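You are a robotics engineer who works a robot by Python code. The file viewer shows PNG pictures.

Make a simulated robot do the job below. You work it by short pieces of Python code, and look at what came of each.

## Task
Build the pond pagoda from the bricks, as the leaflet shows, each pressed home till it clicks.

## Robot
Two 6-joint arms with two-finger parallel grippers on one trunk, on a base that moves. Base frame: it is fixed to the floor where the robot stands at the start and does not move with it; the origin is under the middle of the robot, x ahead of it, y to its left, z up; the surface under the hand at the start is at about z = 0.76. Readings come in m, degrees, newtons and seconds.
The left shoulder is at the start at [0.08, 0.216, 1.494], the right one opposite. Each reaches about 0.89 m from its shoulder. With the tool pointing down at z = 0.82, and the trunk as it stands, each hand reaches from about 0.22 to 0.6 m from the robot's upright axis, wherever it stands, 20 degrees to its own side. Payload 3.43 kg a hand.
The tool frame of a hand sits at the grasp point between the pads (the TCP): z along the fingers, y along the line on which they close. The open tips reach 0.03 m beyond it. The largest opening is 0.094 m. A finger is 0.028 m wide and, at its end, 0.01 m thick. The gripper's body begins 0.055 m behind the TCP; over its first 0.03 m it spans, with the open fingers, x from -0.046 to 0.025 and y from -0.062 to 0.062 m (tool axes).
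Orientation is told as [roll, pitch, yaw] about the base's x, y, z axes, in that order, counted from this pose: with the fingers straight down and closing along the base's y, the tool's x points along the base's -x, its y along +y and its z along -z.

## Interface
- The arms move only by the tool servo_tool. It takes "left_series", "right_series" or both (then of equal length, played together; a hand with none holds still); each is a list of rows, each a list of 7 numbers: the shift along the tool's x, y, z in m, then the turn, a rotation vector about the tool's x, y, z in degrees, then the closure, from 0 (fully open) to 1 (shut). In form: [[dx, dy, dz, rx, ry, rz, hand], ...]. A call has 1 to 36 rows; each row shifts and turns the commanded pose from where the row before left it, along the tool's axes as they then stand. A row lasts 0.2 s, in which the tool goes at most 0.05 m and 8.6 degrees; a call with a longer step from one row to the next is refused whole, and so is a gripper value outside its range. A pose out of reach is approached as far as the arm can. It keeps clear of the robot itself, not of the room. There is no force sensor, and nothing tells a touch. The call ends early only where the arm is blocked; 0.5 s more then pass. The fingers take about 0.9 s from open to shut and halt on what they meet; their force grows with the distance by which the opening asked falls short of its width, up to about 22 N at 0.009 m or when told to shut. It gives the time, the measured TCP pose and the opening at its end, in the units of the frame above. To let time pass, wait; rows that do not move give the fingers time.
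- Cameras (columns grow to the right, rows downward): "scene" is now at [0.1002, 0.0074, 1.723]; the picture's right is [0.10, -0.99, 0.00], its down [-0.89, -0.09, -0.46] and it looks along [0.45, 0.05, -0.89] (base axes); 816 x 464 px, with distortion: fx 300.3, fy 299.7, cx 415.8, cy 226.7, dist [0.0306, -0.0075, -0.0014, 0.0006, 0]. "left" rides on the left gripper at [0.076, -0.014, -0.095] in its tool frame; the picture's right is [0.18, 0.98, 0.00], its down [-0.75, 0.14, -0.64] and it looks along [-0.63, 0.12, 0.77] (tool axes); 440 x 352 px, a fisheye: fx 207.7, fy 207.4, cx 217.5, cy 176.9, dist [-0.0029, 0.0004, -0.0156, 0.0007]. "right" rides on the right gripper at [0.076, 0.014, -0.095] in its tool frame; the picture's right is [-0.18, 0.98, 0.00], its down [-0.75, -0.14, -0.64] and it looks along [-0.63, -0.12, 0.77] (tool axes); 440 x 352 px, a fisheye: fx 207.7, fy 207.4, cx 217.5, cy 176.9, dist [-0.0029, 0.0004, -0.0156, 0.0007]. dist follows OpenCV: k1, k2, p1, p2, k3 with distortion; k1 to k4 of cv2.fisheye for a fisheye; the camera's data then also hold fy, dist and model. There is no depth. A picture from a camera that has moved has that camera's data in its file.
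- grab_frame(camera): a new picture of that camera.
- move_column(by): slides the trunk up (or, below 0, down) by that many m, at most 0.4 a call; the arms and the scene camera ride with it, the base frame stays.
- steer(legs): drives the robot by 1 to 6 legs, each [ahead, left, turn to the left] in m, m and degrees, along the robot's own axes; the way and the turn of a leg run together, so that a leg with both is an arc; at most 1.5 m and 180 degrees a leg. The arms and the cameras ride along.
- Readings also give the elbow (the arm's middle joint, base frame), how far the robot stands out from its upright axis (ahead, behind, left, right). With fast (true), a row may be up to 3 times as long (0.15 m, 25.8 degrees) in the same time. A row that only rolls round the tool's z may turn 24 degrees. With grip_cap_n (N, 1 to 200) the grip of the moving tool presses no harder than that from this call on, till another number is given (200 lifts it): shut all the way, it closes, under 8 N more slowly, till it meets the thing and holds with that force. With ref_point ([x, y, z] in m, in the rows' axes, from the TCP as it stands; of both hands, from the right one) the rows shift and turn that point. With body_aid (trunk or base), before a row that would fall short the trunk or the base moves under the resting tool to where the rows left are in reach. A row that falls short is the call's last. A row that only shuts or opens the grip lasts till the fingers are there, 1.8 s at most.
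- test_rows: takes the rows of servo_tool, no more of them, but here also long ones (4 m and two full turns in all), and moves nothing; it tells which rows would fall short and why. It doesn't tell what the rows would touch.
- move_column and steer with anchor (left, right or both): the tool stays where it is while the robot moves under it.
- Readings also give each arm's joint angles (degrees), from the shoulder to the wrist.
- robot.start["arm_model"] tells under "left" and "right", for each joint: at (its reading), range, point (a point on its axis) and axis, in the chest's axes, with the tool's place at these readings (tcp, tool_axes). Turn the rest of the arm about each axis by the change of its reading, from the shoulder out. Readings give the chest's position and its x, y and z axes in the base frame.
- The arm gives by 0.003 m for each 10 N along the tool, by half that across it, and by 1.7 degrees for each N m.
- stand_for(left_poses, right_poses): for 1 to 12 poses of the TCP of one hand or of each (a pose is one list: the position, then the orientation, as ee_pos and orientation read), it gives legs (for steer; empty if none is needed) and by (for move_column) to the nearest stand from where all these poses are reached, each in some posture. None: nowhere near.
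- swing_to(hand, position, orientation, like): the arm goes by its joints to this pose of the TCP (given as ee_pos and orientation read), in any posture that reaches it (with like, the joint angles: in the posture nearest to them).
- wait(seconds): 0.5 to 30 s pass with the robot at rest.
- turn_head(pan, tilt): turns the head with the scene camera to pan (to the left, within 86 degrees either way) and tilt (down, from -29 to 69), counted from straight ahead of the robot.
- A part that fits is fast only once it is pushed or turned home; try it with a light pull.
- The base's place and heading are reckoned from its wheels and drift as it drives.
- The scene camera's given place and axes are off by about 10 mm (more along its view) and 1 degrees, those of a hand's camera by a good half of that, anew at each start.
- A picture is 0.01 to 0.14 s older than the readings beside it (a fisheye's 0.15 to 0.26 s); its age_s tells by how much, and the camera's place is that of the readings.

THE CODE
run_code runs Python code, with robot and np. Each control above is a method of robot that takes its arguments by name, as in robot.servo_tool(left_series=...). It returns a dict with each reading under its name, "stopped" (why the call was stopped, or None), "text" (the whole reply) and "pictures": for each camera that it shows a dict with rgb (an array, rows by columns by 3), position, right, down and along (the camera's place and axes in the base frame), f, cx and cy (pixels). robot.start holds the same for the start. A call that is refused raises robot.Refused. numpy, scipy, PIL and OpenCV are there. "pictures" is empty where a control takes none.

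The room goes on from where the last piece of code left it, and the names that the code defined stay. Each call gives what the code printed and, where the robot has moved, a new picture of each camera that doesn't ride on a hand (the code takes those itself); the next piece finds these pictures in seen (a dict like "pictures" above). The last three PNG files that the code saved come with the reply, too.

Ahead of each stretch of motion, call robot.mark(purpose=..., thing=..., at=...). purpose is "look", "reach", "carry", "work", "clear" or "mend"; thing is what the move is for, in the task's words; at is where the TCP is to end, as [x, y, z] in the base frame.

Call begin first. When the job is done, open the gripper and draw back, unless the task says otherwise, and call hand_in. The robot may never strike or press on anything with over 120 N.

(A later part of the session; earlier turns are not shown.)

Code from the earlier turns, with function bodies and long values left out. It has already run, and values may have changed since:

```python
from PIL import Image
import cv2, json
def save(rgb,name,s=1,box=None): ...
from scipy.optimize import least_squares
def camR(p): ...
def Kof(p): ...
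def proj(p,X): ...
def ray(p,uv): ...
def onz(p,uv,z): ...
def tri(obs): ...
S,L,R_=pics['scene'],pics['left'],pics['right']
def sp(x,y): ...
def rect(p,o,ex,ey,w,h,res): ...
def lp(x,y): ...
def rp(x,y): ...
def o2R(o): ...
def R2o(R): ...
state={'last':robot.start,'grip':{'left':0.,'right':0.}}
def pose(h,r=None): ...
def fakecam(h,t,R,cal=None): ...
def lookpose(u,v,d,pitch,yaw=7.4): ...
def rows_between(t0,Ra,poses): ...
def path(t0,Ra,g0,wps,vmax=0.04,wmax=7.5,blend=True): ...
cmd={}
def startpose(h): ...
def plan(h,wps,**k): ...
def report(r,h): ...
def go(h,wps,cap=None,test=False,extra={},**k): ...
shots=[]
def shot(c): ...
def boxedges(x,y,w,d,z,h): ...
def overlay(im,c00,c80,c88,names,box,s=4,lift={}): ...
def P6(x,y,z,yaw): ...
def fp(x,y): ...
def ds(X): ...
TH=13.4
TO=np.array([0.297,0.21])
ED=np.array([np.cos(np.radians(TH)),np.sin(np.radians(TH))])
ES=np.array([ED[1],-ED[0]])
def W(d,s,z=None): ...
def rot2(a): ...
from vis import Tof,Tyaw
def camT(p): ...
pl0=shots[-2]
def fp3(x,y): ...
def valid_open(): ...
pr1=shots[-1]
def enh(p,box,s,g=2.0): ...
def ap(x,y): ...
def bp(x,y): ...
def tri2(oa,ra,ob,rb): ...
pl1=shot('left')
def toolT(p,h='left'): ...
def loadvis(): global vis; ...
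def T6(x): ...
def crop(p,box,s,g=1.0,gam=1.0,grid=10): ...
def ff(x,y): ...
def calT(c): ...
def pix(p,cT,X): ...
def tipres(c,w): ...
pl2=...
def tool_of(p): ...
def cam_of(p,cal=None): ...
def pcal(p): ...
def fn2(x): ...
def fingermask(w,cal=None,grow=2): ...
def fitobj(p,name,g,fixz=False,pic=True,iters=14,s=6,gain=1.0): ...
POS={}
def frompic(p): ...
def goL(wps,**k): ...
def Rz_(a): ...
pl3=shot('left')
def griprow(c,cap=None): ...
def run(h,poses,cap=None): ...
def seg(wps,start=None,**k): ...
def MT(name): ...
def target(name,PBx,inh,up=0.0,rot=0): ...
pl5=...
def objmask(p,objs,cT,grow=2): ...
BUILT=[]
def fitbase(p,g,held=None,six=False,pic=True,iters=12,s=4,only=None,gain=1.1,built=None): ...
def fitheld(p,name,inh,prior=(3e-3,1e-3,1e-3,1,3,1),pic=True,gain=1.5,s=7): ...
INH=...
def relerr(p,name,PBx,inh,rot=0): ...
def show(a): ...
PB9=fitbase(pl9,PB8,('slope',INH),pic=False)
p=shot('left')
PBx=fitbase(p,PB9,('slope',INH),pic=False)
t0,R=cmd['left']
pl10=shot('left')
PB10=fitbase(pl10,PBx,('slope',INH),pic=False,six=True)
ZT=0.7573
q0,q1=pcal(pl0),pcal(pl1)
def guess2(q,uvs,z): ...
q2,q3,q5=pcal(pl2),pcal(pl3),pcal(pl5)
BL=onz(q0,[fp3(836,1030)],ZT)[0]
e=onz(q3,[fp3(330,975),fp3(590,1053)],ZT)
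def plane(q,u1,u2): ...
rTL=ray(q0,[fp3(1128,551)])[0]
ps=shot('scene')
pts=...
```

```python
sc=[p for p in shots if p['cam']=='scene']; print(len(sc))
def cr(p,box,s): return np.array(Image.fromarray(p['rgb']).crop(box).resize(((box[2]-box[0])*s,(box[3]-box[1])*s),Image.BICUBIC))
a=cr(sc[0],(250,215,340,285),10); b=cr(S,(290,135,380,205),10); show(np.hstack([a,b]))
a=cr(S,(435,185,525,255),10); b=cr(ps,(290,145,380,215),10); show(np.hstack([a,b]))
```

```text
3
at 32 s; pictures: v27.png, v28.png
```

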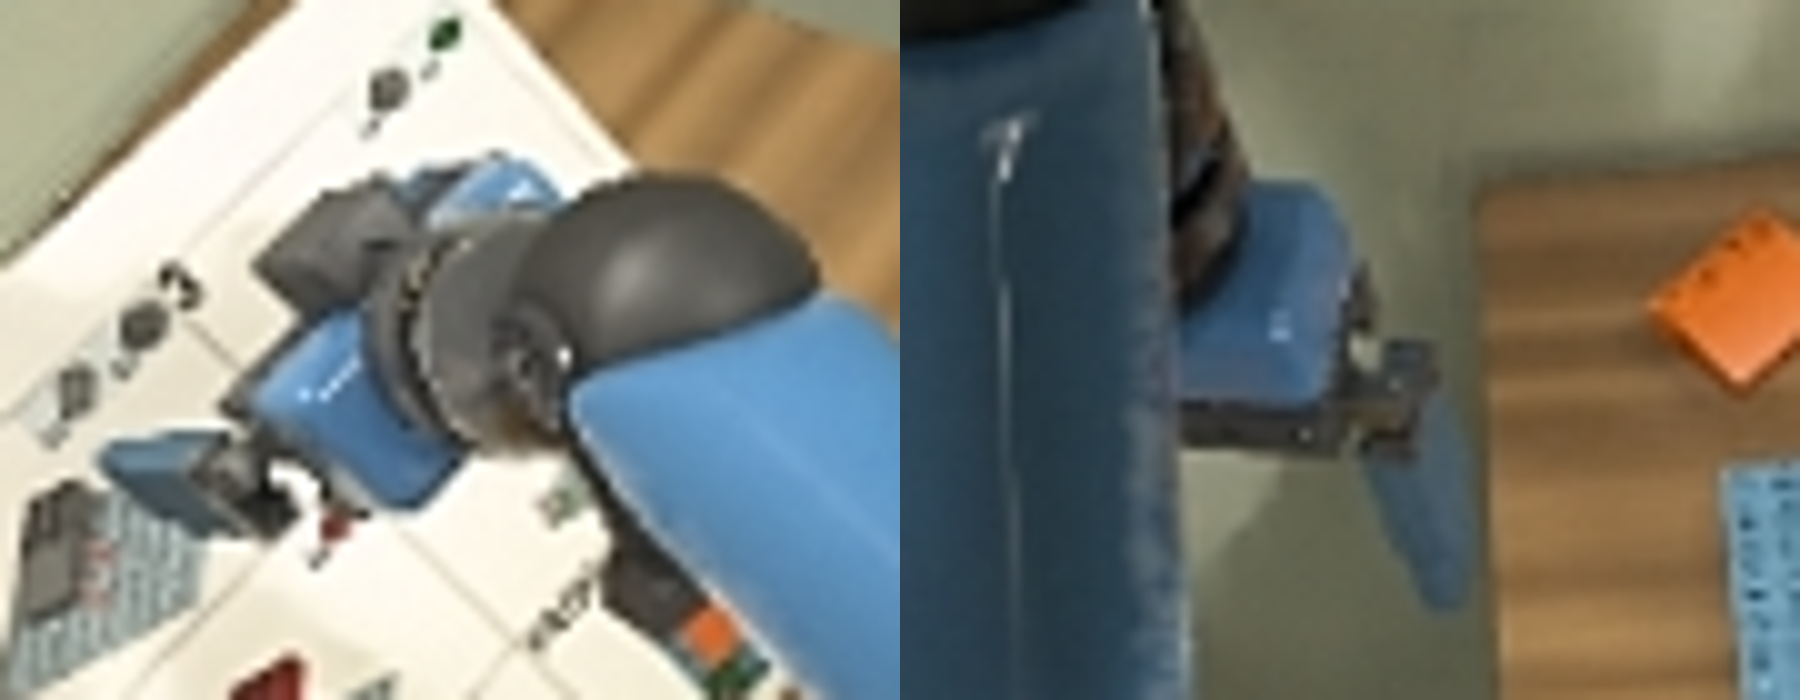

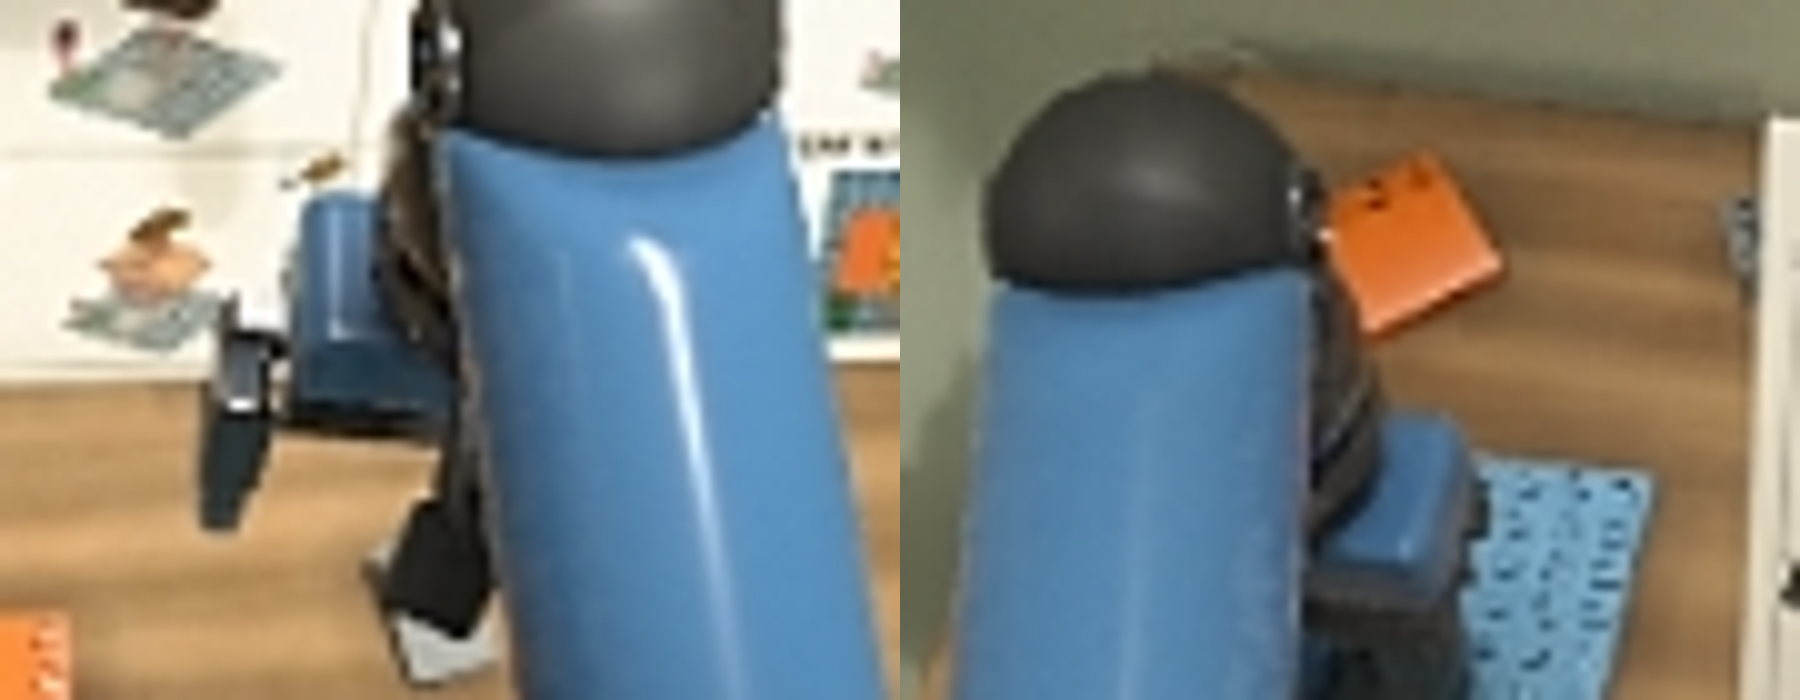

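```python
l1,l2=0.3643,0.3197; o1_,o2_=np.radians(5.84),np.radians(6.63)
def armpts(stand,zc,t,R):
    """stand=(x,y,heading) -> dict or None"""
    Sh=np.r_[np.array(stand[:2])+rot2(stand[2])@[0.0797,0.2156],zc]; Wc=t-0.205*R[:,2]
    v=Wc-Sh; r=np.hypot(*v[:2]); D=np.linalg.norm(v)
    if D>=l1+l2: return None
    az=np.arctan2(v[1],v[0]); u=np.array([np.cos(az),np.sin(az),0]); a=np.arctan2(r,-v[2])
    A=np.arccos(np.clip((l1**2+D**2-l2**2)/(2*l1*D),-1,1)); Bq=np.arccos(np.clip((l2**2+D**2-l1**2)/(2*l2*D),-1,1))
    dv=lambda th:u*np.sin(th)+np.array([0,0,-np.cos(th)])
    El=Sh+l1*dv(a-A); tube=dv(a+Bq+o2_)
    j2=np.degrees(a-A-o1_); j4=np.degrees(a+Bq+o2_)-j2
    return dict(S=Sh,E=El,W=Wc,tube=tube,j1=np.degrees(az)-stand[2],j2=j2,j4=j4,j6=np.degrees(np.arccos(tube@R[:,2])),r=r)
la=np.radians(6.7); LX=np.array([np.sin(la),-np.cos(la),0]); LU=np.array([np.cos(la)*0.5,np.sin(la)*0.5,0.866]); LO=np.array([0.6007,-0.0157,ZT]); LN=np.cross(LX,LU)
def dleaf(X):
    X=np.atleast_2d(X)-LO; u=X@LX; v=X@LU; n=X@LN
    return np.sqrt(n**2+np.maximum(0,np.maximum(-u,u-0.42))**2+np.maximum(0,np.maximum(-v,v-0.306))**2)
def handpts(t,R):
    P=[(sx*0.025,sy*0.05,z) for sx in(-1,1) for sy in(-1,1) for z in(-0.055,-0.11)]+[(-0.046,sy*0.025,z) for sy in(-1,1) for z in(-0.06,-0.11)]+[(sx*0.014,sy*0.045,0.03) for sx in(-1,1) for sy in(-1,1)]+[(0.076+a,-0.014+b,-0.095+c) for a in(-.018,.022) for b in(-.02,.02) for c in(-.02,.025)]
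    return t+np.array(P)@R.T
def clear(stand,zc,t,R):
    a=armpts(stand,zc,t,R)
    if a is None: return None
    f=a['W']-np.linspace(0,0.32,17)[:,None]*a['tube']; hnd=a['W']+np.linspace(0,0.1,4)[:,None]*R[:,2]; hp=handpts(t,R)
    a['leaf']=min(dleaf(f).min()-0.039,dleaf(hnd).min()-0.037,dleaf(hp).min()); a['wall']=min(0.615-ds(hp)[:,0].max(),0.615-0.04-ds(a['W'])[0,0]); return a
r=state['last']; a=clear([*r['chest position'][:2],12.4],1.356,*pose('left')); print({k:np.round(v,3) for k,v in a.items()},r['left_joint angles'],r['left_elbow'])
def tilted(pos,yaw,tilt,tip=0.008):
    R=o2R([0,-tilt,yaw]); c=np.r_[pos[:2],ZT+tip+0.014*np.sin(np.radians(abs(tilt)))]; return c-0.03*R[:,2],R
def standof(d,s,h): return [*W(d,s),TH+h]
def stand_ok(d,s,h):
    Rr=rot2(h)   # robot axes in (d, left)
    stay=max((Rr@[0.10,y])[0] for y in(-0.1,0.1))+d
    pts=np.array([(0.26,0.12),(0.26,-0.12),(0.21,0.29),(0.12,0.31),(0.03,0.30),(0.21,-0.29),(0.12,-0.31),(0.03,-0.30),(-0.336,0.08),(-0.336,-0.08)])
    P=(pts@Rr.T)*[1,-1]+[d,s]; hull=cv2.convexHull(P.astype(np.float32))
    leg=min(-cv2.pointPolygonTest(hull,l,True) for l in((0.04,0.04),(0.035,0.872)))-0.02
    return -stay+0.007,leg
best=[]
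for h in (0,-15,-25,-35,-45,-55):
  for nm,yaws in (('gh',[-41]),('red2',[19.7,19.7-90])):
    bb=[]
    for d in np.arange(-0.22,-0.11,0.01):
      for s_ in np.arange(0.28,0.5,0.02):
        st,lg=stand_ok(d,s_,h)
        if st<0.03 or lg<0.035: continue
        for zc in np.arange(1.25,1.505,0.02):
          for yw in yaws:
            for tl in (0,10):
                a=clear(standof(d,s_,h),zc,*tilted(POS[nm],yw,tl))
                if a and a['j4']>24: bb.append((round(a['leaf'],3),round(a['wall'],3),round(d,2),round(s_,2),round(zc,2),round(yw),tl,round(a['j4']),round(a['r'],3)))
    bb.sort(reverse=True); print(h,nm,[tuple(map(float,b)) for b in bb[:2]])
```

```text
{'S': array([ 0.261, -0.042,  1.356]), 'E': array([0.38 , 0.01 , 1.016]), 'W': array([0.674, 0.136, 1.012]), 'tube': array([0.913, 0.394, 0.105]), 'j1': np.float64(10.969), 'j2': np.float64(15.086), 'j4': np.float64(80.947), 'j6': np.float64(96.07), 'r': np.float64(0.45), 'leaf': np.float64(0.09), 'wall': np.float64(0.219)} [10.9, 15.1, 0.0, 80.8, 0.2, -95.9, -10.6] [0.3809, 0.0132, 1.0154]
0 gh [(-0.023, 0.016, -0.13, 0.48, 1.33, -41.0, 10.0, 26.0, 0.593), (-0.028, 0.016, -0.13, 0.44, 1.31, -41.0, 10.0, 28.0, 0.603)]
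0 red2 [(-0.01, 0.064, -0.13, 0.4, 1.25, -70.0, 10.0, 65.0, 0.559), (-0.011, 0.064, -0.13, 0.4, 1.31, -70.0, 10.0, 54.0, 0.559)]
-15 gh [(-0.009, 0.016, -0.15, 0.48, 1.39, -41.0, 10.0, 27.0, 0.555), (-0.011, 0.007, -0.15, 0.44, 1.33, -41.0, 0.0, 24.0, 0.595)]
-15 red2 [(-0.006, 0.064, -0.15, 0.38, 1.43, -70.0, 10.0, 26.0, 0.525), (-0.006, 0.064, -0.22, 0.34, 1.25, -70.0, 10.0, 47.0, 0.602)]
-25 gh [(-0.001, 0.016, -0.16, 0.42, 1.41, -41.0, 10.0, 25.0, 0.542), (-0.004, 0.016, -0.17, 0.48, 1.41, -41.0, 10.0, 26.0, 0.541)]
-25 red2 [(-0.005, 0.064, -0.16, 0.36, 1.45, -70.0, 10.0, 30.0, 0.504), (-0.006, 0.064, -0.17, 0.34, 1.43, -70.0, 10.0, 32.0, 0.518)]
-35 gh [(0.009, 0.007, -0.17, 0.46, 1.41, -41.0, 0.0, 26.0, 0.542), (0.005, 0.007, -0.17, 0.48, 1.41, -41.0, 0.0, 29.0, 0.539)]
-35 red2 [(-0.002, 0.066, -0.18, 0.48, 1.47, 20.0, 0.0, 25.0, 0.492), (-0.002, 0.066, -0.18, 0.46, 1.47, 20.0, 0.0, 25.0, 0.492)]
-45 gh [(0.016, 0.007, -0.18, 0.46, 1.43, -41.0, 0.0, 24.0, 0.527), (0.015, 0.016, -0.17, 0.46, 1.47, -41.0, 10.0, 24.0, 0.491)]
-45 red2 [(0.003, 0.066, -0.18, 0.46, 1.49, 20.0, 0.0, 25.0, 0.472), (0.003, 0.062, -0.18, 0.46, 1.49, -70.0, 0.0, 25.0, 0.472)]
-55 gh [(0.023, 0.007, -0.17, 0.38, 1.45, -41.0, 0.0, 24.0, 0.511), (0.023, 0.007, -0.18, 0.48, 1.45, -41.0, 0.0, 24.0, 0.511)]
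-55 red2 [(0.003, 0.066, -0.19, 0.46, 1.49, 20.0, 0.0, 25.0, 0.472), (0.003, 0.062, -0.19, 0.46, 1.49, -70.0, 0.0, 25.0, 0.472)]
at 32 s; pictures: none, as the robot has not moved
```

```python
def lowpts(t,R):
    hp=handpts(t,R); return hp[np.r_[0:12,16:24],2].min()-ZT
for nm,yaw0,tls in (('gh',-41,(20,30,40,50,55,60,65)),('gh',-55,(40,50,60)),('red2',-70.3,(15,20,25,30,35,40))):
  for tl in tls:
    for h in (0,-20,-35):
        bb=[]
        t,R=tilted(POS[nm],yaw0,tl)
        for d in np.arange(-0.24,-0.12,0.02):
          for s_ in np.arange(0.26,0.48,0.02):
            st,lg=stand_ok(d,s_,h)
            if st<0.04 or lg<0.035: continue
            for zc in np.arange(1.2,1.505,0.03):
                a=clear(standof(d,s_,h),zc,t,R)
                if a and a['j4']>26 and a['j6']<112: bb.append((round(a['leaf'],3),round(a['wall'],3),round(d,2),round(s_,2),round(zc,2),round(a['j4']),round(a['j6'])))
        bb.sort(reverse=True); print(nm,yaw0,'tilt',tl,'h',h,[tuple(map(float,b)) for b in bb[:1]],'low %.3f'%lowpts(t,R))
```

```text
gh -41 tilt 20 h 0 [(-0.03, 0.018, -0.14, 0.4, 1.29, 41.0, 69.0)] low 0.073
gh -41 tilt 20 h -20 [(-0.029, 0.018, -0.18, 0.4, 1.38, 29.0, 56.0)] low 0.073
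gh -41 tilt 20 h -35 [(-0.014, 0.018, -0.18, 0.38, 1.44, 27.0, 49.0)] low 0.073
gh -41 tilt 30 h 0 [(-0.028, 0.019, -0.14, 0.4, 1.32, 43.0, 59.0)] low 0.053
gh -41 tilt 30 h -20 [(-0.024, 0.019, -0.24, 0.32, 1.2, 52.0, 73.0)] low 0.053
gh -41 tilt 30 h -35 [(-0.021, 0.019, -0.22, 0.3, 1.2, 75.0, 83.0)] low 0.053
gh -41 tilt 40 h 0 [(-0.01, 0.019, -0.22, 0.36, 1.2, 34.0, 58.0)] low 0.031
gh -41 tilt 40 h -20 [(-0.005, 0.019, -0.24, 0.32, 1.2, 59.0, 68.0)] low 0.031
gh -41 tilt 40 h -35 [(-0.005, 0.019, -0.22, 0.3, 1.2, 80.0, 76.0)] low 0.031
gh -41 tilt 50 h 0 [(0.008, 0.02, -0.22, 0.36, 1.23, 31.0, 47.0)] low 0.008
gh -41 tilt 50 h -20 [(0.011, 0.02, -0.24, 0.32, 1.2, 63.0, 60.0)] low 0.008
gh -41 tilt 50 h -35 [(0.01, 0.02, -0.22, 0.3, 1.23, 78.0, 63.0)] low 0.008
gh -41 tilt 55 h 0 [(0.016, 0.021, -0.22, 0.36, 1.23, 32.0, 45.0)] low -0.003
gh -41 tilt 55 h -20 [(0.018, 0.021, -0.24, 0.32, 1.26, 50.0, 48.0)] low -0.003
gh -41 tilt 55 h -35 [(0.017, 0.021, -0.22, 0.3, 1.23, 77.0, 59.0)] low -0.003
gh -41 tilt 60 h 0 [(0.023, 0.022, -0.22, 0.36, 1.23, 31.0, 43.0)] low -0.015
gh -41 tilt 60 h -20 [(0.025, 0.022, -0.24, 0.32, 1.23, 57.0, 49.0)] low -0.015
gh -41 tilt 60 h -35 [(0.023, 0.022, -0.22, 0.3, 1.23, 77.0, 55.0)] low -0.015
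gh -41 tilt 65 h 0 [(0.029, 0.022, -0.22, 0.36, 1.2, 41.0, 45.0)] low -0.026
gh -41 tilt 65 h -20 [(0.031, 0.022, -0.24, 0.32, 1.2, 62.0, 49.0)] low -0.026
gh -41 tilt 65 h -35 [(0.029, 0.022, -0.22, 0.3, 1.23, 75.0, 51.0)] low -0.026
gh -55 tilt 40 h 0 [(0.007, 0.016, -0.14, 0.4, 1.2, 64.0, 79.0)] low 0.031
gh -55 tilt 40 h -20 [(0.013, 0.016, -0.24, 0.32, 1.23, 40.0, 66.0)] low 0.031
gh -55 tilt 40 h -35 [(0.012, 0.016, -0.22, 0.3, 1.23, 68.0, 77.0)] low 0.031
gh -55 tilt 50 h 0 [(0.028, 0.017, -0.2, 0.38, 1.2, 34.0, 63.0)] low 0.008
gh -55 tilt 50 h -20 [(0.033, 0.017, -0.24, 0.32, 1.23, 42.0, 62.0)] low 0.008
gh -55 tilt 50 h -35 [(0.031, 0.017, -0.22, 0.3, 1.2, 73.0, 75.0)] low 0.008
gh -55 tilt 60 h 0 [(0.044, 0.018, -0.2, 0.38, 1.2, 31.0, 60.0)] low -0.015
gh -55 tilt 60 h -20 [(0.049, 0.018, -0.24, 0.32, 1.23, 38.0, 59.0)] low -0.015
gh -55 tilt 60 h -35 [(0.045, 0.018, -0.22, 0.3, 1.32, 39.0, 56.0)] low -0.015
red2 -70.3 tilt 15 h 0 [(0.006, 0.065, -0.2, 0.38, 1.2, 44.0, 91.0)] low 0.083
red2 -70.3 tilt 15 h -20 [(0.011, 0.065, -0.24, 0.32, 1.2, 56.0, 96.0)] low 0.083
red2 -70.3 tilt 15 h -35 [(0.01, 0.065, -0.22, 0.3, 1.23, 75.0, 101.0)] low 0.083
red2 -70.3 tilt 20 h 0 [(0.023, 0.065, -0.22, 0.36, 1.2, 30.0, 82.0)] low 0.073
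red2 -70.3 tilt 20 h -20 [(0.026, 0.065, -0.24, 0.32, 1.23, 53.0, 90.0)] low 0.073
red2 -70.3 tilt 20 h -35 [(0.024, 0.065, -0.22, 0.3, 1.23, 76.0, 100.0)] low 0.073
red2 -70.3 tilt 25 h 0 [(0.039, 0.066, -0.22, 0.36, 1.2, 33.0, 82.0)] low 0.063
red2 -70.3 tilt 25 h -20 [(0.041, 0.066, -0.24, 0.32, 1.23, 54.0, 89.0)] low 0.063
red2 -70.3 tilt 25 h -35 [(0.038, 0.066, -0.22, 0.3, 1.29, 67.0, 89.0)] low 0.063
red2 -70.3 tilt 30 h 0 [(0.054, 0.067, -0.22, 0.36, 1.2, 34.0, 82.0)] low 0.053
red2 -70.3 tilt 30 h -20 [(0.055, 0.067, -0.24, 0.32, 1.26, 49.0, 83.0)] low 0.053
red2 -70.3 tilt 30 h -35 [(0.052, 0.067, -0.22, 0.3, 1.41, 27.0, 62.0)] low 0.053
red2 -70.3 tilt 35 h 0 [(0.068, 0.068, -0.22, 0.36, 1.2, 34.0, 81.0)] low 0.042
red2 -70.3 tilt 35 h -20 [(0.069, 0.068, -0.24, 0.32, 1.26, 48.0, 82.0)] low 0.042
red2 -70.3 tilt 35 h -35 [(0.065, 0.068, -0.22, 0.3, 1.38, 41.0, 70.0)] low 0.042
red2 -70.3 tilt 40 h 0 [(0.08, 0.069, -0.22, 0.36, 1.2, 33.0, 80.0)] low 0.031
red2 -70.3 tilt 40 h -20 [(0.082, 0.069, -0.24, 0.32, 1.29, 37.0, 75.0)] low 0.031
red2 -70.3 tilt 40 h -35 [(0.078, 0.069, -0.22, 0.3, 1.38, 37.0, 69.0)] low 0.031
at 32 s; pictures: none, as the robot has not moved
```

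```python
pr2=shot('right'); show(crop(pr2,(0,0,440,352),3,1.6,grid=20))
for uv,z in (((179,343),0),((179,343),0.3),((238,275),0),((264,209),ZT),((157,128),ZT)):
    X=onz(pr1,[ff(*uv)],z); print(uv,X[0],ds(X)[0])
tp=target('g1',PB10[:4]*[1,1,0,1]+[0,0,ZT,0],INH)[0]
for h in (-45,-50,-55,-60,-65):
  for d in (-0.175,):
    for s_ in (0.36,0.38,0.40):
        row=[]
        for zc in np.arange(1.38,1.505,0.01):
            a=clear(standof(d,s_,h),zc,*tilted(POS['gh'],-41,4,0.011)); b=clear(standof(d,s_,h),zc,*tilted(POS['g'],35.7,4,0.011)); c=clear(standof(d,s_,h),zc,tp,Rz_(12.7))
            if a and b and min(a['j4'],b['j4'])>23: row=[zc,a['leaf'],a['wall'],a['j4'],a['j1'],b['leaf'],b['wall'],b['j4'],b['j1'],c['leaf'],c['j1']]
        print(h,d,s_,np.round(stand_ok(d,s_,h),3),np.round(row,3))
```

```text
(179, 343) [ 0.0739 -0.8019  0.    ] [-0.4516  0.9327]
(179, 343) [ 0.1428 -0.8005  0.3   ] [-0.3841  0.9472]
(238, 275) [ 0.5239 -0.6429  0.    ] [0.0231 0.8823]
(264, 209) [ 0.4989 -0.675   0.7573] [-0.0087  0.9077]
(157, 128) [ 0.4204 -0.3204  0.7573] [-0.0028  0.5446]
-45 -0.175 0.36 [0.041 0.101] [ 1.43   0.015  0.01  24.5   28.966  0.015  0.018 43.949 45.843  0.095 61.182]
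-45 -0.175 0.38 [0.041 0.12 ] [ 1.43   0.007  0.01  29.799 31.065  0.011  0.018 43.62  48.124  0.095 64.11 ]
-45 -0.175 0.4 [0.041 0.14 ] [ 1.44   0.015  0.01  26.145 33.202  0.011  0.018 38.408 50.395  0.093 66.937]
-50 -0.175 0.36 [0.041 0.111] [ 1.44   0.012  0.01  28.67  35.709  0.013  0.018 43.142 53.006  0.095 69.285]
-50 -0.175 0.38 [0.041 0.13 ] [ 1.45   0.02   0.01  24.525 37.872  0.014  0.018 37.758 55.312  0.093 72.166]
-50 -0.175 0.4 [0.041 0.149] [ 1.45   0.015  0.01  28.495 40.071  0.011  0.018 36.437 57.601  0.091 74.934]
-55 -0.175 0.36 [0.043 0.118] [ 1.45   0.013  0.01  30.047 42.638  0.012  0.018 40.971 60.278  0.093 77.392]
-55 -0.175 0.38 [0.043 0.136] [ 1.46   0.022  0.01  25.279 44.86   0.015  0.018 34.495 62.595  0.091 80.197]
-55 -0.175 0.4 [0.043 0.155] [ 1.46   0.018  0.01  28.4   47.114  0.014  0.018 32.432 64.887  0.088 82.879]
-60 -0.175 0.36 [0.045 0.122] [ 1.46   0.017  0.01  29.248 49.729  0.013  0.018 37.09  67.614  0.091 85.418]
-60 -0.175 0.38 [0.045 0.14 ] [ 1.46   0.014  0.01  31.762 52.001  0.012  0.018 35.262 69.926  0.087 88.123]
-60 -0.175 0.4 [0.045 0.157] [ 1.47   0.024  0.01  25.738 54.298  0.023  0.018 24.568 72.206  0.085 90.698]
-65 -0.175 0.36 [0.049 0.124] [ 1.47   0.024  0.01  25.835 56.948  0.019  0.018 30.478 74.965  0.088 93.288]
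-65 -0.175 0.38 [0.049 0.14 ] [ 1.47   0.021  0.01  28.158 59.256  0.02   0.018 27.172 77.256  0.085 95.873]
-65 -0.175 0.4 [0.049 0.157] [ 1.46   0.009  0.01  36.063 61.583  0.012  0.018 31.148 79.508  0.081 98.327]
at 32 s; pictures: v29.png
```

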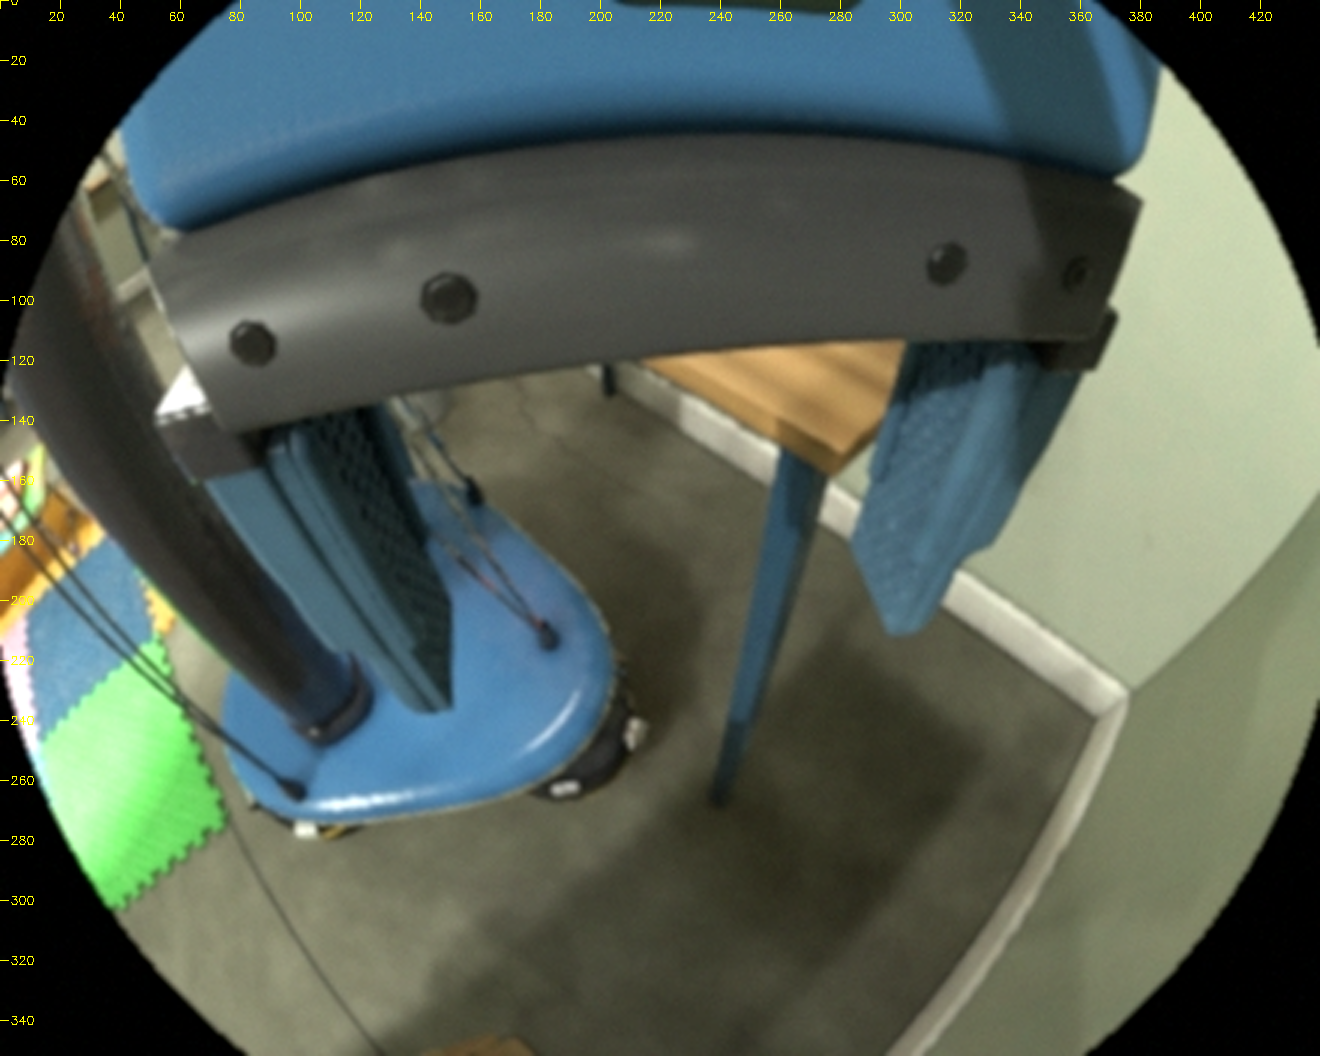

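```python
for a,b in (((188,228.5),(182.7,212.3)),((165,184),(158,164))):
    X,e=tri([(pr1,ff(*a)),(pr2,ff(*b))]); print(X,e,rot2(-12.4)@(X[:2]-[0.229,-0.268]))
t0,R=cmd['left']
robot.mark(purpose='clear',thing='grey slope brick',at=[0.674,0.135,0.915])
t1=t0-[0,0,0.0042]
run('left',[(t0-[0,0,0.003],R,1),(t1,R,1),(t1,R,0.42),(t1+[0,0,0.008],R,0.42),(t1+[0,0,0.022],R,0.42)])
BUILT.append('slope')
p=shot('left'); PB=fitbase(p,[0.7128,0.144,ZT,-77.4],s=5)
r=robot.move_column(by=0.105); state['last']=r; cmd.pop('left'); report(r,'left')
```

```text
[ 0.4112 -0.3914  0.2681] [array([0.1, 0.3]), array([-0.1, -0.3])] [ 0.1514 -0.1597]
[ 0.4189 -0.146   0.3138] [array([0.1, 0.1]), array([-0.1, -0.1])] [0.2116 0.0783]
left [0.6751 0.135  0.8248] [-0.2, 0.0, 12.7] w 0.0542 J [10.8, 15.2, 0.0, 83.9, 0.2, -99.2, -10.5] chest [0.2294, -0.2696, 1.3559] stopped None t 33.8
  err mm [ 0.7089 -0.4057  0.9799] deg [-0.0531  0.0242  0.0222]
base [  0.7155   0.1438   0.7567 -77.4826] sd [0.0794 0.0603 0.1466 0.0447] rms 64.3 11
left [0.6735 0.1346 0.9299] [-0.2, 0.1, 12.7] w 0.0542 J [10.9, 15.3, 0.0, 84.5, 0.2, -99.8, -10.5] chest [0.2299, -0.2688, 1.4572] stopped None t 35.6
at 36 s; pictures: scene, v30.png
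```

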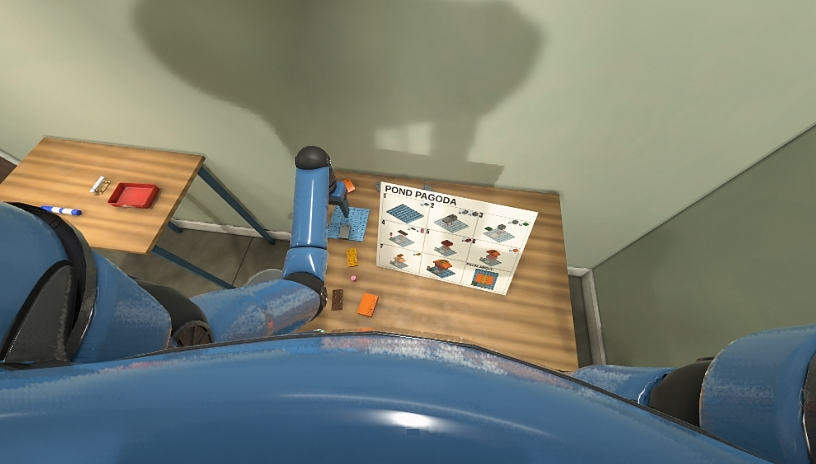

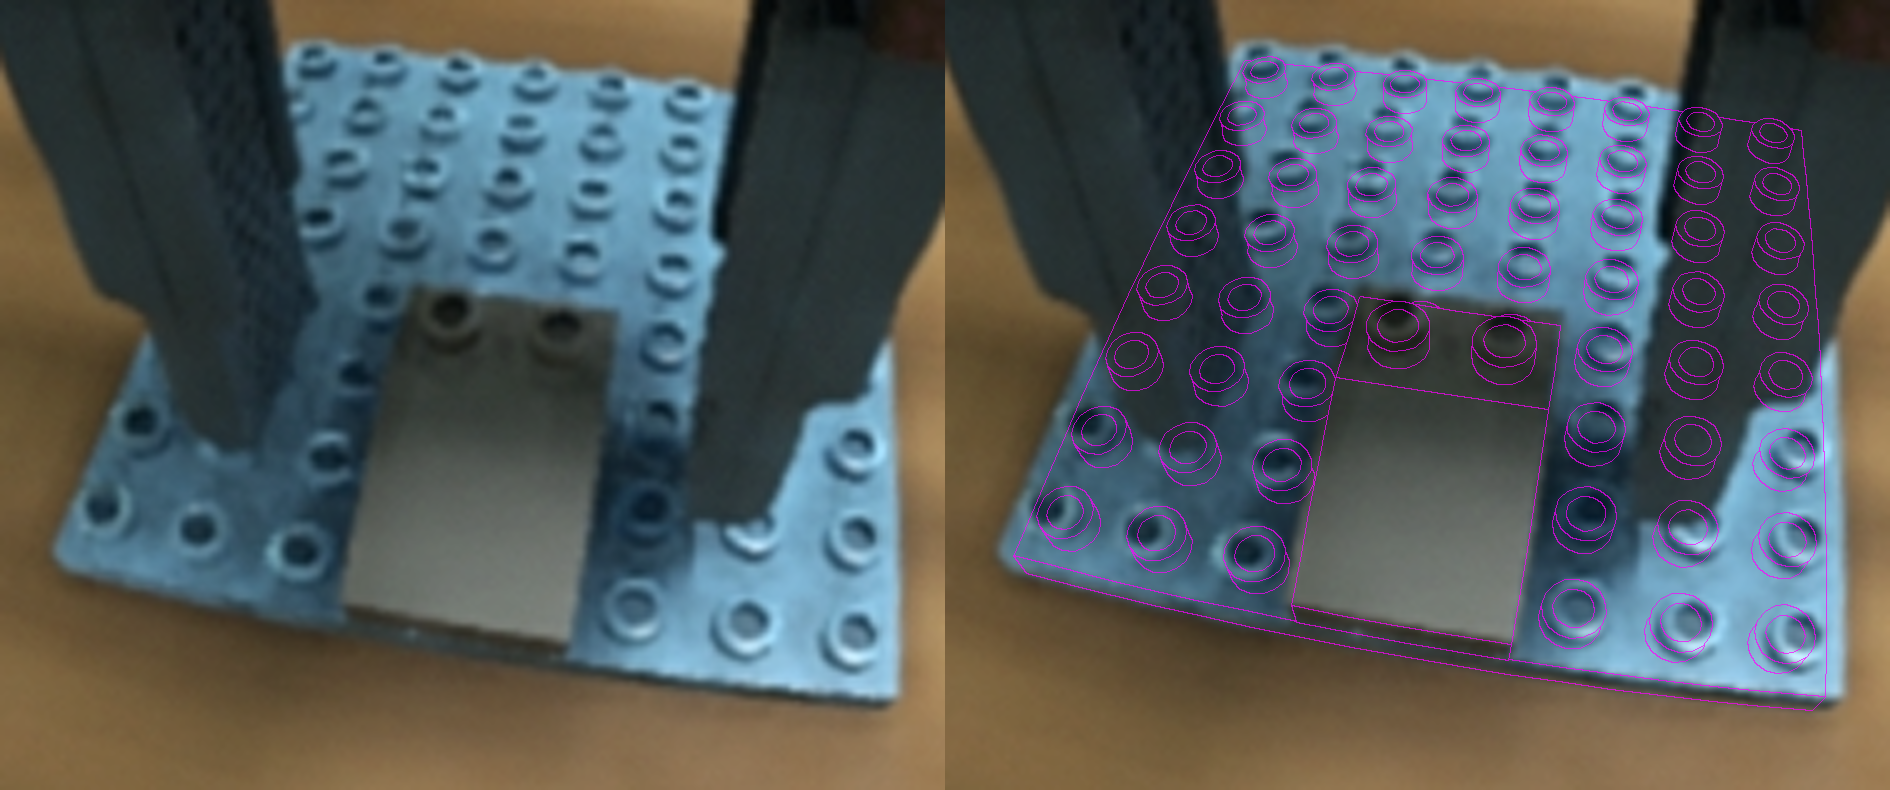

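```python
def shotL():
    r=robot.wait(seconds=0.5); state['last']=r; return shot('left')
pa=shotL(); PBa=fitbase(pa,[0.7128,0.144,ZT,-77.4],pic=False)
x,y,hd=state['last']['robot x, y, heading']; print(ds(np.array([x,y])),hd)
D=rot2(-hd)@(W(-0.168,0.37)-[x,y]); legs=[[float(D[0]),float(D[1]),0.0],[0.0,0.0,float(TH-58-hd)]]; print(legs)
robot.mark(purpose='reach',thing='grey 2x2 brick',at=[float(POS['g'][0]),float(POS['g'][1]),0.798])
r=robot.steer(legs=legs,anchor='left'); state['last']=r; print(r['text']); print(ds(np.array(r['robot x, y, heading'])))
pb2=shotL(); show(crop(pb2,(0,0,440,352),3,grid=20))
p=shot('right'); show(crop(p,(0,0,440,352),2,1.6,grid=20))
```

```text
base [  0.7132   0.1427   0.7571 -77.3032] sd [0.0471 0.0362 0.0925 0.0344] rms 28.4 11
[[-0.1758  0.4535]] 12.4
[[0.006326634899550558, 0.08363166137959764, 0.0], [0.0, 0.0, -57.0]]
clock: 46.6
left_ee_pos: [0.6638, 0.1494, 0.929]
left_orientation: [-0.2, 0.1, 14.6]
left_gripper_width: 0.0542
left_joint angles: [86.9, -2.9, 0.0, 106.9, 0.1, -104.2, -29.4]
left_elbow: [0.4357, -0.071, 1.0923]
right_ee_pos: [-0.0816, -0.5635, 0.9636]
right_orientation: [0.0, 0.0, 12.1]
right_gripper_width: 0.0941
right_joint angles: [98.8, -12.8, 0.0, 122.5, 0.0, -109.7, -153.9]
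right_elbow: [0.1635, -0.3715, 1.0986]
trunk travel left (down, up): [-0.789, 0.051]
robot x, y, heading: [0.219, -0.1858, -42.8]
stands out: [0.305, 0.384, 0.598, 0.56]
chest position: [0.217, -0.1857, 1.4571]
chest axes: [[0.7326, -0.6807, -0.0001], [0.6807, 0.7326, -0.0001], [0.0001, 0.0, 1.0]]
head pan, tilt: [8.1, 62.0]
[[-0.1676  0.3669]]
at 47 s; pictures: scene, v31.png, v32.png
```

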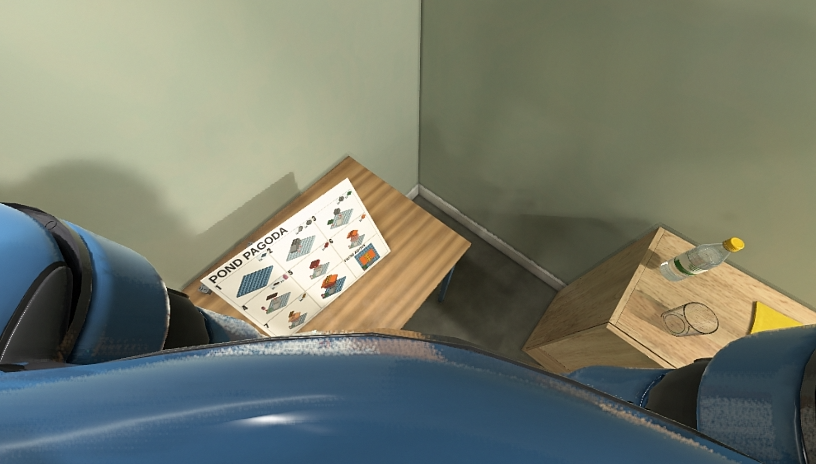

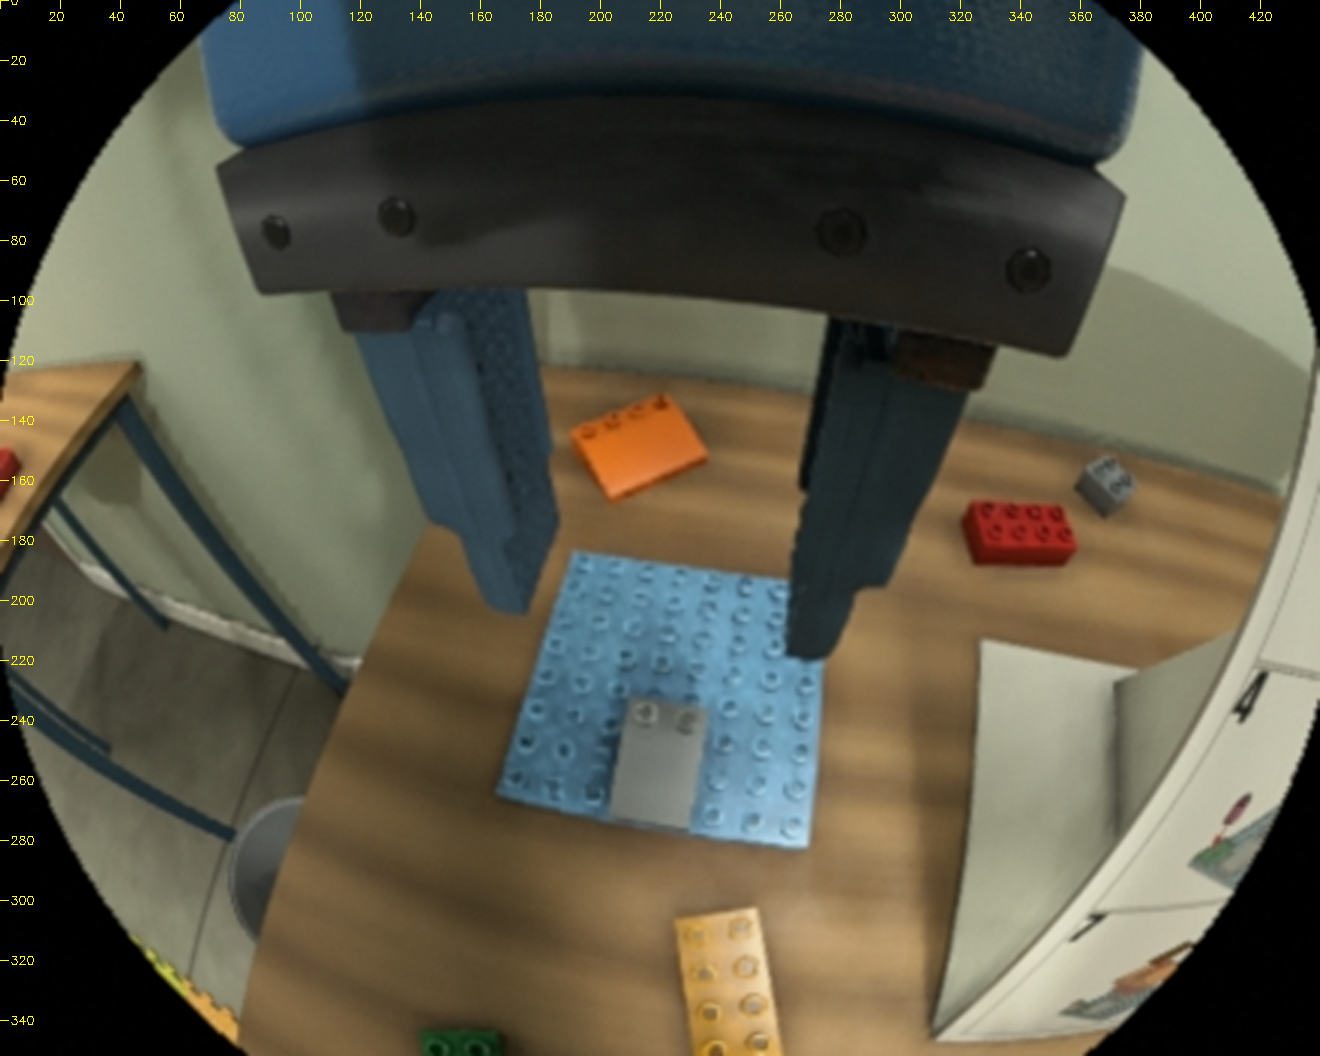

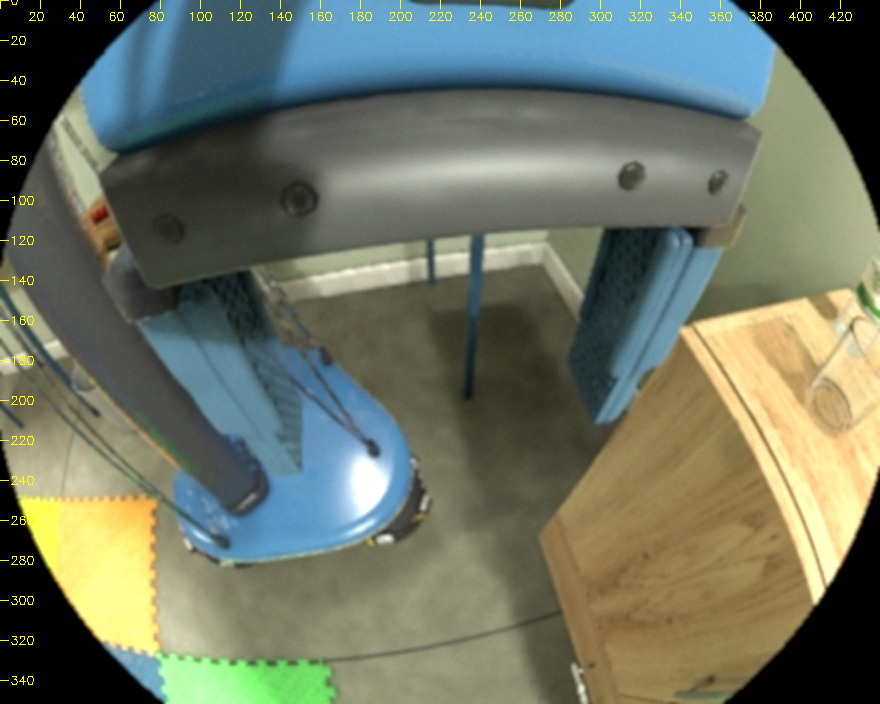

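```python
def reregister(old,new):
    global TO,ED,ES,TH,LO,LX,LU,LN
    da=new[3]-old[3]; Rr=rot2(da); f=lambda v:Rr@(np.array(v[:2])-old[:2])+new[:2]
    for k in POS: POS[k]=np.r_[f(POS[k]),POS[k][2],POS[k][3]+da]
    TO=f(TO); TH+=da; ED=Rr@ED; ES=Rr@ES; LO=np.r_[f(LO),LO[2]]; LX=np.r_[Rr@LX[:2],0]; LU=np.r_[Rr@LU[:2],LU[2]]; LN=np.cross(LX,LU)
Tg=tool_of(pb2)@np.linalg.inv(tool_of(pa))@Tyaw(*PBa); g0=[Tg[0,3],Tg[1,3],ZT,np.degrees(np.arctan2(Tg[1,0],Tg[0,0]))]; print(g0)
PB=fitbase(pb2,g0,iters=16,s=6); reregister(PBa,PB)
print('pred',POS['gh'],POS['red2'],POS['or1'])
POS['gh']=fitobj(pb2,'g1',POS['gh'],fixz=True,pic=False); POS['red2']=fitobj(pb2,'redL',POS['red2'],fixz=True,pic=False); POS['or1']=fitobj(pb2,'orL',POS['or1'],fixz=True,pic=False)
q=pcal(pb2); print('BL',onz(q,[ff(312,346)],ZT),LO)
def stand_now(): r=state['last']; return [*r['chest position'][:2],r['robot x, y, heading'][2]],r['chest position'][2]
st,zc=stand_now(); print(ds(np.array(st)),st[2]-TH,stand_ok(*ds(np.array(st))[0],st[2]-TH))
for z in (zc-0.01,zc,zc+0.005,zc+0.01,zc+0.015):
  for nm,yw in (('g',POS['g'][3]+90),('g',POS['g'][3]),('gh',POS['gh'][3])):
    a=clear(st,z,*tilted(POS[nm],yw,3,0.011)); print(round(z,3),nm,round(yw),a and np.round([a['leaf'],a['wall'],a['j4'],a['j1']],3))
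```

```text
[np.float64(0.7016369096677696), np.float64(0.15791403094608011), 0.7573, np.float64(-75.49015382752056)]
base [  0.7      0.1608   0.757  -75.2203] sd [0.0503 0.0358 0.0951 0.038 ] rms 26.1 15
pred [  0.9275  -0.0477   0.7573 -38.5094] [ 0.8558  0.0152  0.7573 21.7481] [  0.8284   0.2455   0.7573 -33.743 ]
g1 [  0.9287  -0.0472   0.7573 -38.1666] sd [0.2153 0.2038 0.01   0.6777] rms 12.1 5
redL [ 0.8553  0.0178  0.7573 22.3073] sd [0.1026 0.1037 0.01   0.2513] rms 13.6 3
orL [  0.8289   0.2456   0.7573 -33.0234] sd [0.1116 0.097  0.01   0.2362] rms 20.2 13
BL [[ 0.5931 -0.0004  0.7573]] [ 0.5934 -0.0015  0.7573]
[[-0.1688  0.367 ]] -58.28293237243866 (np.float64(0.03812134857349369), 0.12460956218190043)
1.447 g 38 [ 0.007  0.017 43.678 66.119]
1.447 g -52 [ 0.02   0.01  39.145 67.848]
1.447 gh -38 [ 0.004  0.009 37.837 47.64 ]
1.457 g 38 [ 0.012  0.017 39.117 66.119]
1.457 g -52 [ 0.027  0.01  33.711 67.848]
1.457 gh -38 [ 0.014  0.009 32.066 47.64 ]
1.462 g 38 [ 0.016  0.017 36.496 66.119]
1.462 g -52 [ 0.031  0.01  30.362 67.848]
1.462 gh -38 [ 0.02   0.009 28.389 47.64 ]
1.467 g 38 [ 0.019  0.017 33.539 66.119]
1.467 g -52 [ 0.037  0.01  26.2   67.848]
1.467 gh -38 [ 0.028  0.009 23.527 47.64 ]
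1.472 g 38 [ 0.024  0.017 30.078 66.119]
1.472 g -52 [ 0.044  0.01  19.979 67.848]
1.472 gh -38 None
at 47 s; pictures: v33.png
```

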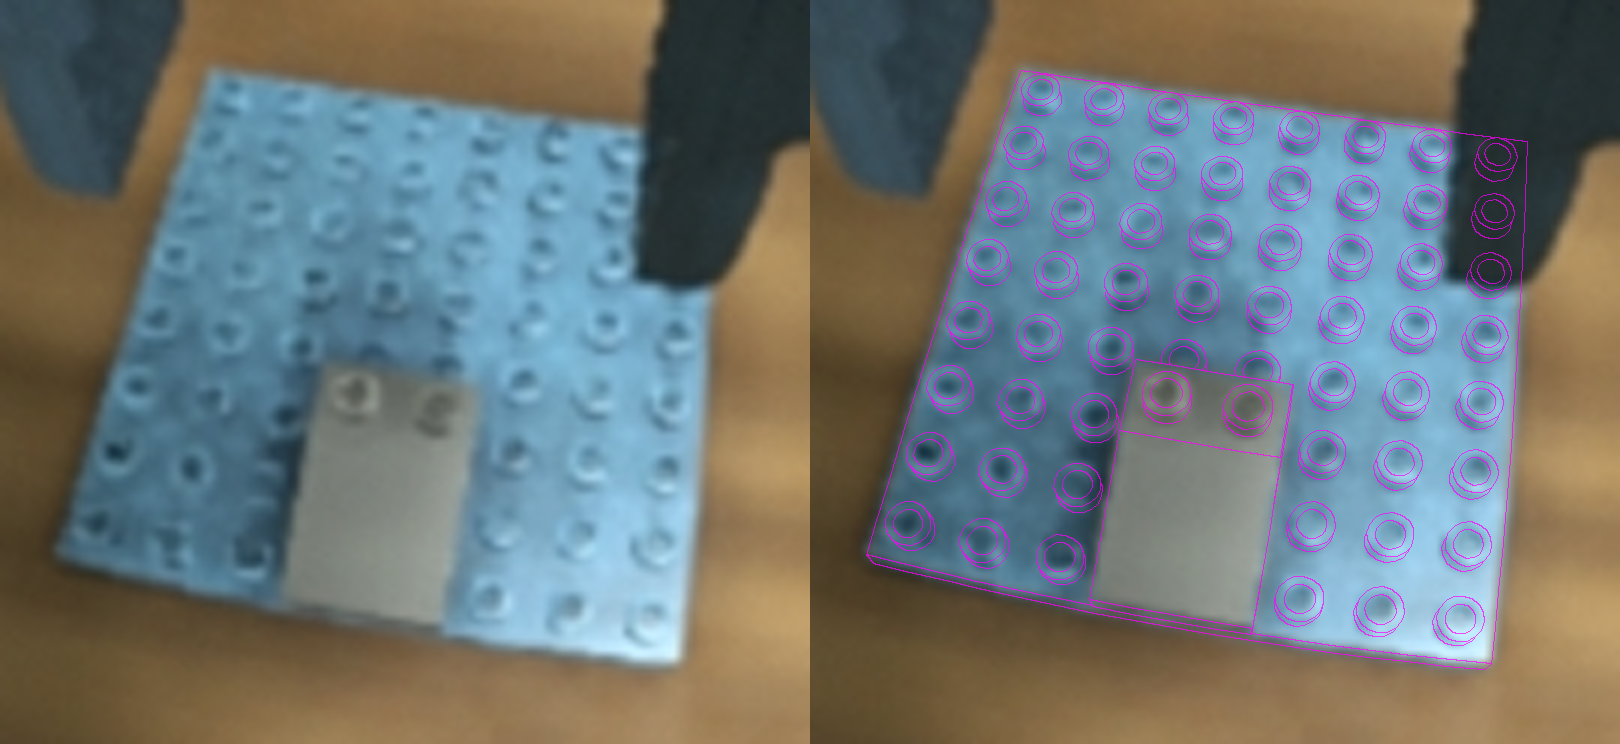

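```python
r=robot.move_column(by=0.007); state['last']=r; report(r,'left'); cmd.pop('left',None)
def check(ps_,verbose=True):
    st,zc=stand_now(); A=[clear(st,zc,t,R) for t,R,g in ps_]
    if any(a is None for a in A): print('model: out of reach'); return False
    m=dict(leaf=min(a['leaf'] for a in A),wall=min(a['wall'] for a in A),j4=min(a['j4'] for a in A),j6=max(a['j6'] for a in A),j1=max(abs(a['j1']) for a in A))
    t0,Ra=startpose('left'); tr=robot.test_rows(left_series=rows_between(t0,Ra,ps_))['text']
    print(len(ps_),'rows',{k:round(float(v),3) for k,v in m.items()},tr); return 'every row is in reach' in tr and m['leaf']>0.012 and m['wall']>0.004
yw=POS['g'][3]+90; g,R=tilted(POS['g'],yw,0,0.011); st,zc=stand_now(); a=clear(st,zc,g,R); print(g,a['leaf'],a['wall'],a['j4'])
ps_=seg([(g+[-0.05,0.01,0.085],Rz_(yw-5),0.42),(g+[-0.004,0,0.035],R,0.42)],vmax=0.03)
if check(ps_):
    robot.mark(purpose='reach',thing='grey 2x2 brick',at=[float(v) for v in g])
    run('left',ps_); pg=shotL(); xg=fitobj(pg,'g1',POS['g'],fixz=True); fitobj(pg,'g1',xg,pic=False); show(crop(pg,(0,0,440,352),3,grid=20))
```

```text
left [0.6642 0.1483 0.9359] [-0.2, 0.1, 14.6] w 0.0542 J [86.9, -2.9, 0.0, 106.8, 0.1, -104.1, -29.4] chest [0.2183, -0.1879, 1.4643] stopped None t 48.0
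[0.8793 0.1188 0.7983] 0.03225352665368327 0.012188681994751316 25.848822600130987
10 rows {'leaf': 0.03, 'wall': 0.016, 'j4': 46.984, 'j6': 103.16, 'j1': 84.984} every row is in reach
left [0.8771 0.1215 0.8322] [0.2, 0.2, 38.1] w 0.0542 J [67.1, 28.2, 0.0, 45.6, -0.2, -74.0, 13.8] chest [0.2184, -0.188, 1.4643] stopped None t 50.5
  err mm [ 1.8317  2.6889 -1.1   ] deg [0.0347 0.2807 0.3128]
g1 [  0.8797   0.1211   0.7573 -52.5645] sd [0.0491 0.0468 0.01   0.1843] rms 16.3 13
g1 [  0.88     0.1213   0.7566 -52.7233] sd [0.0906 0.0989 0.2439 0.1983] rms 16.2 13
at 51 s; pictures: scene, v34.png, v35.png
```

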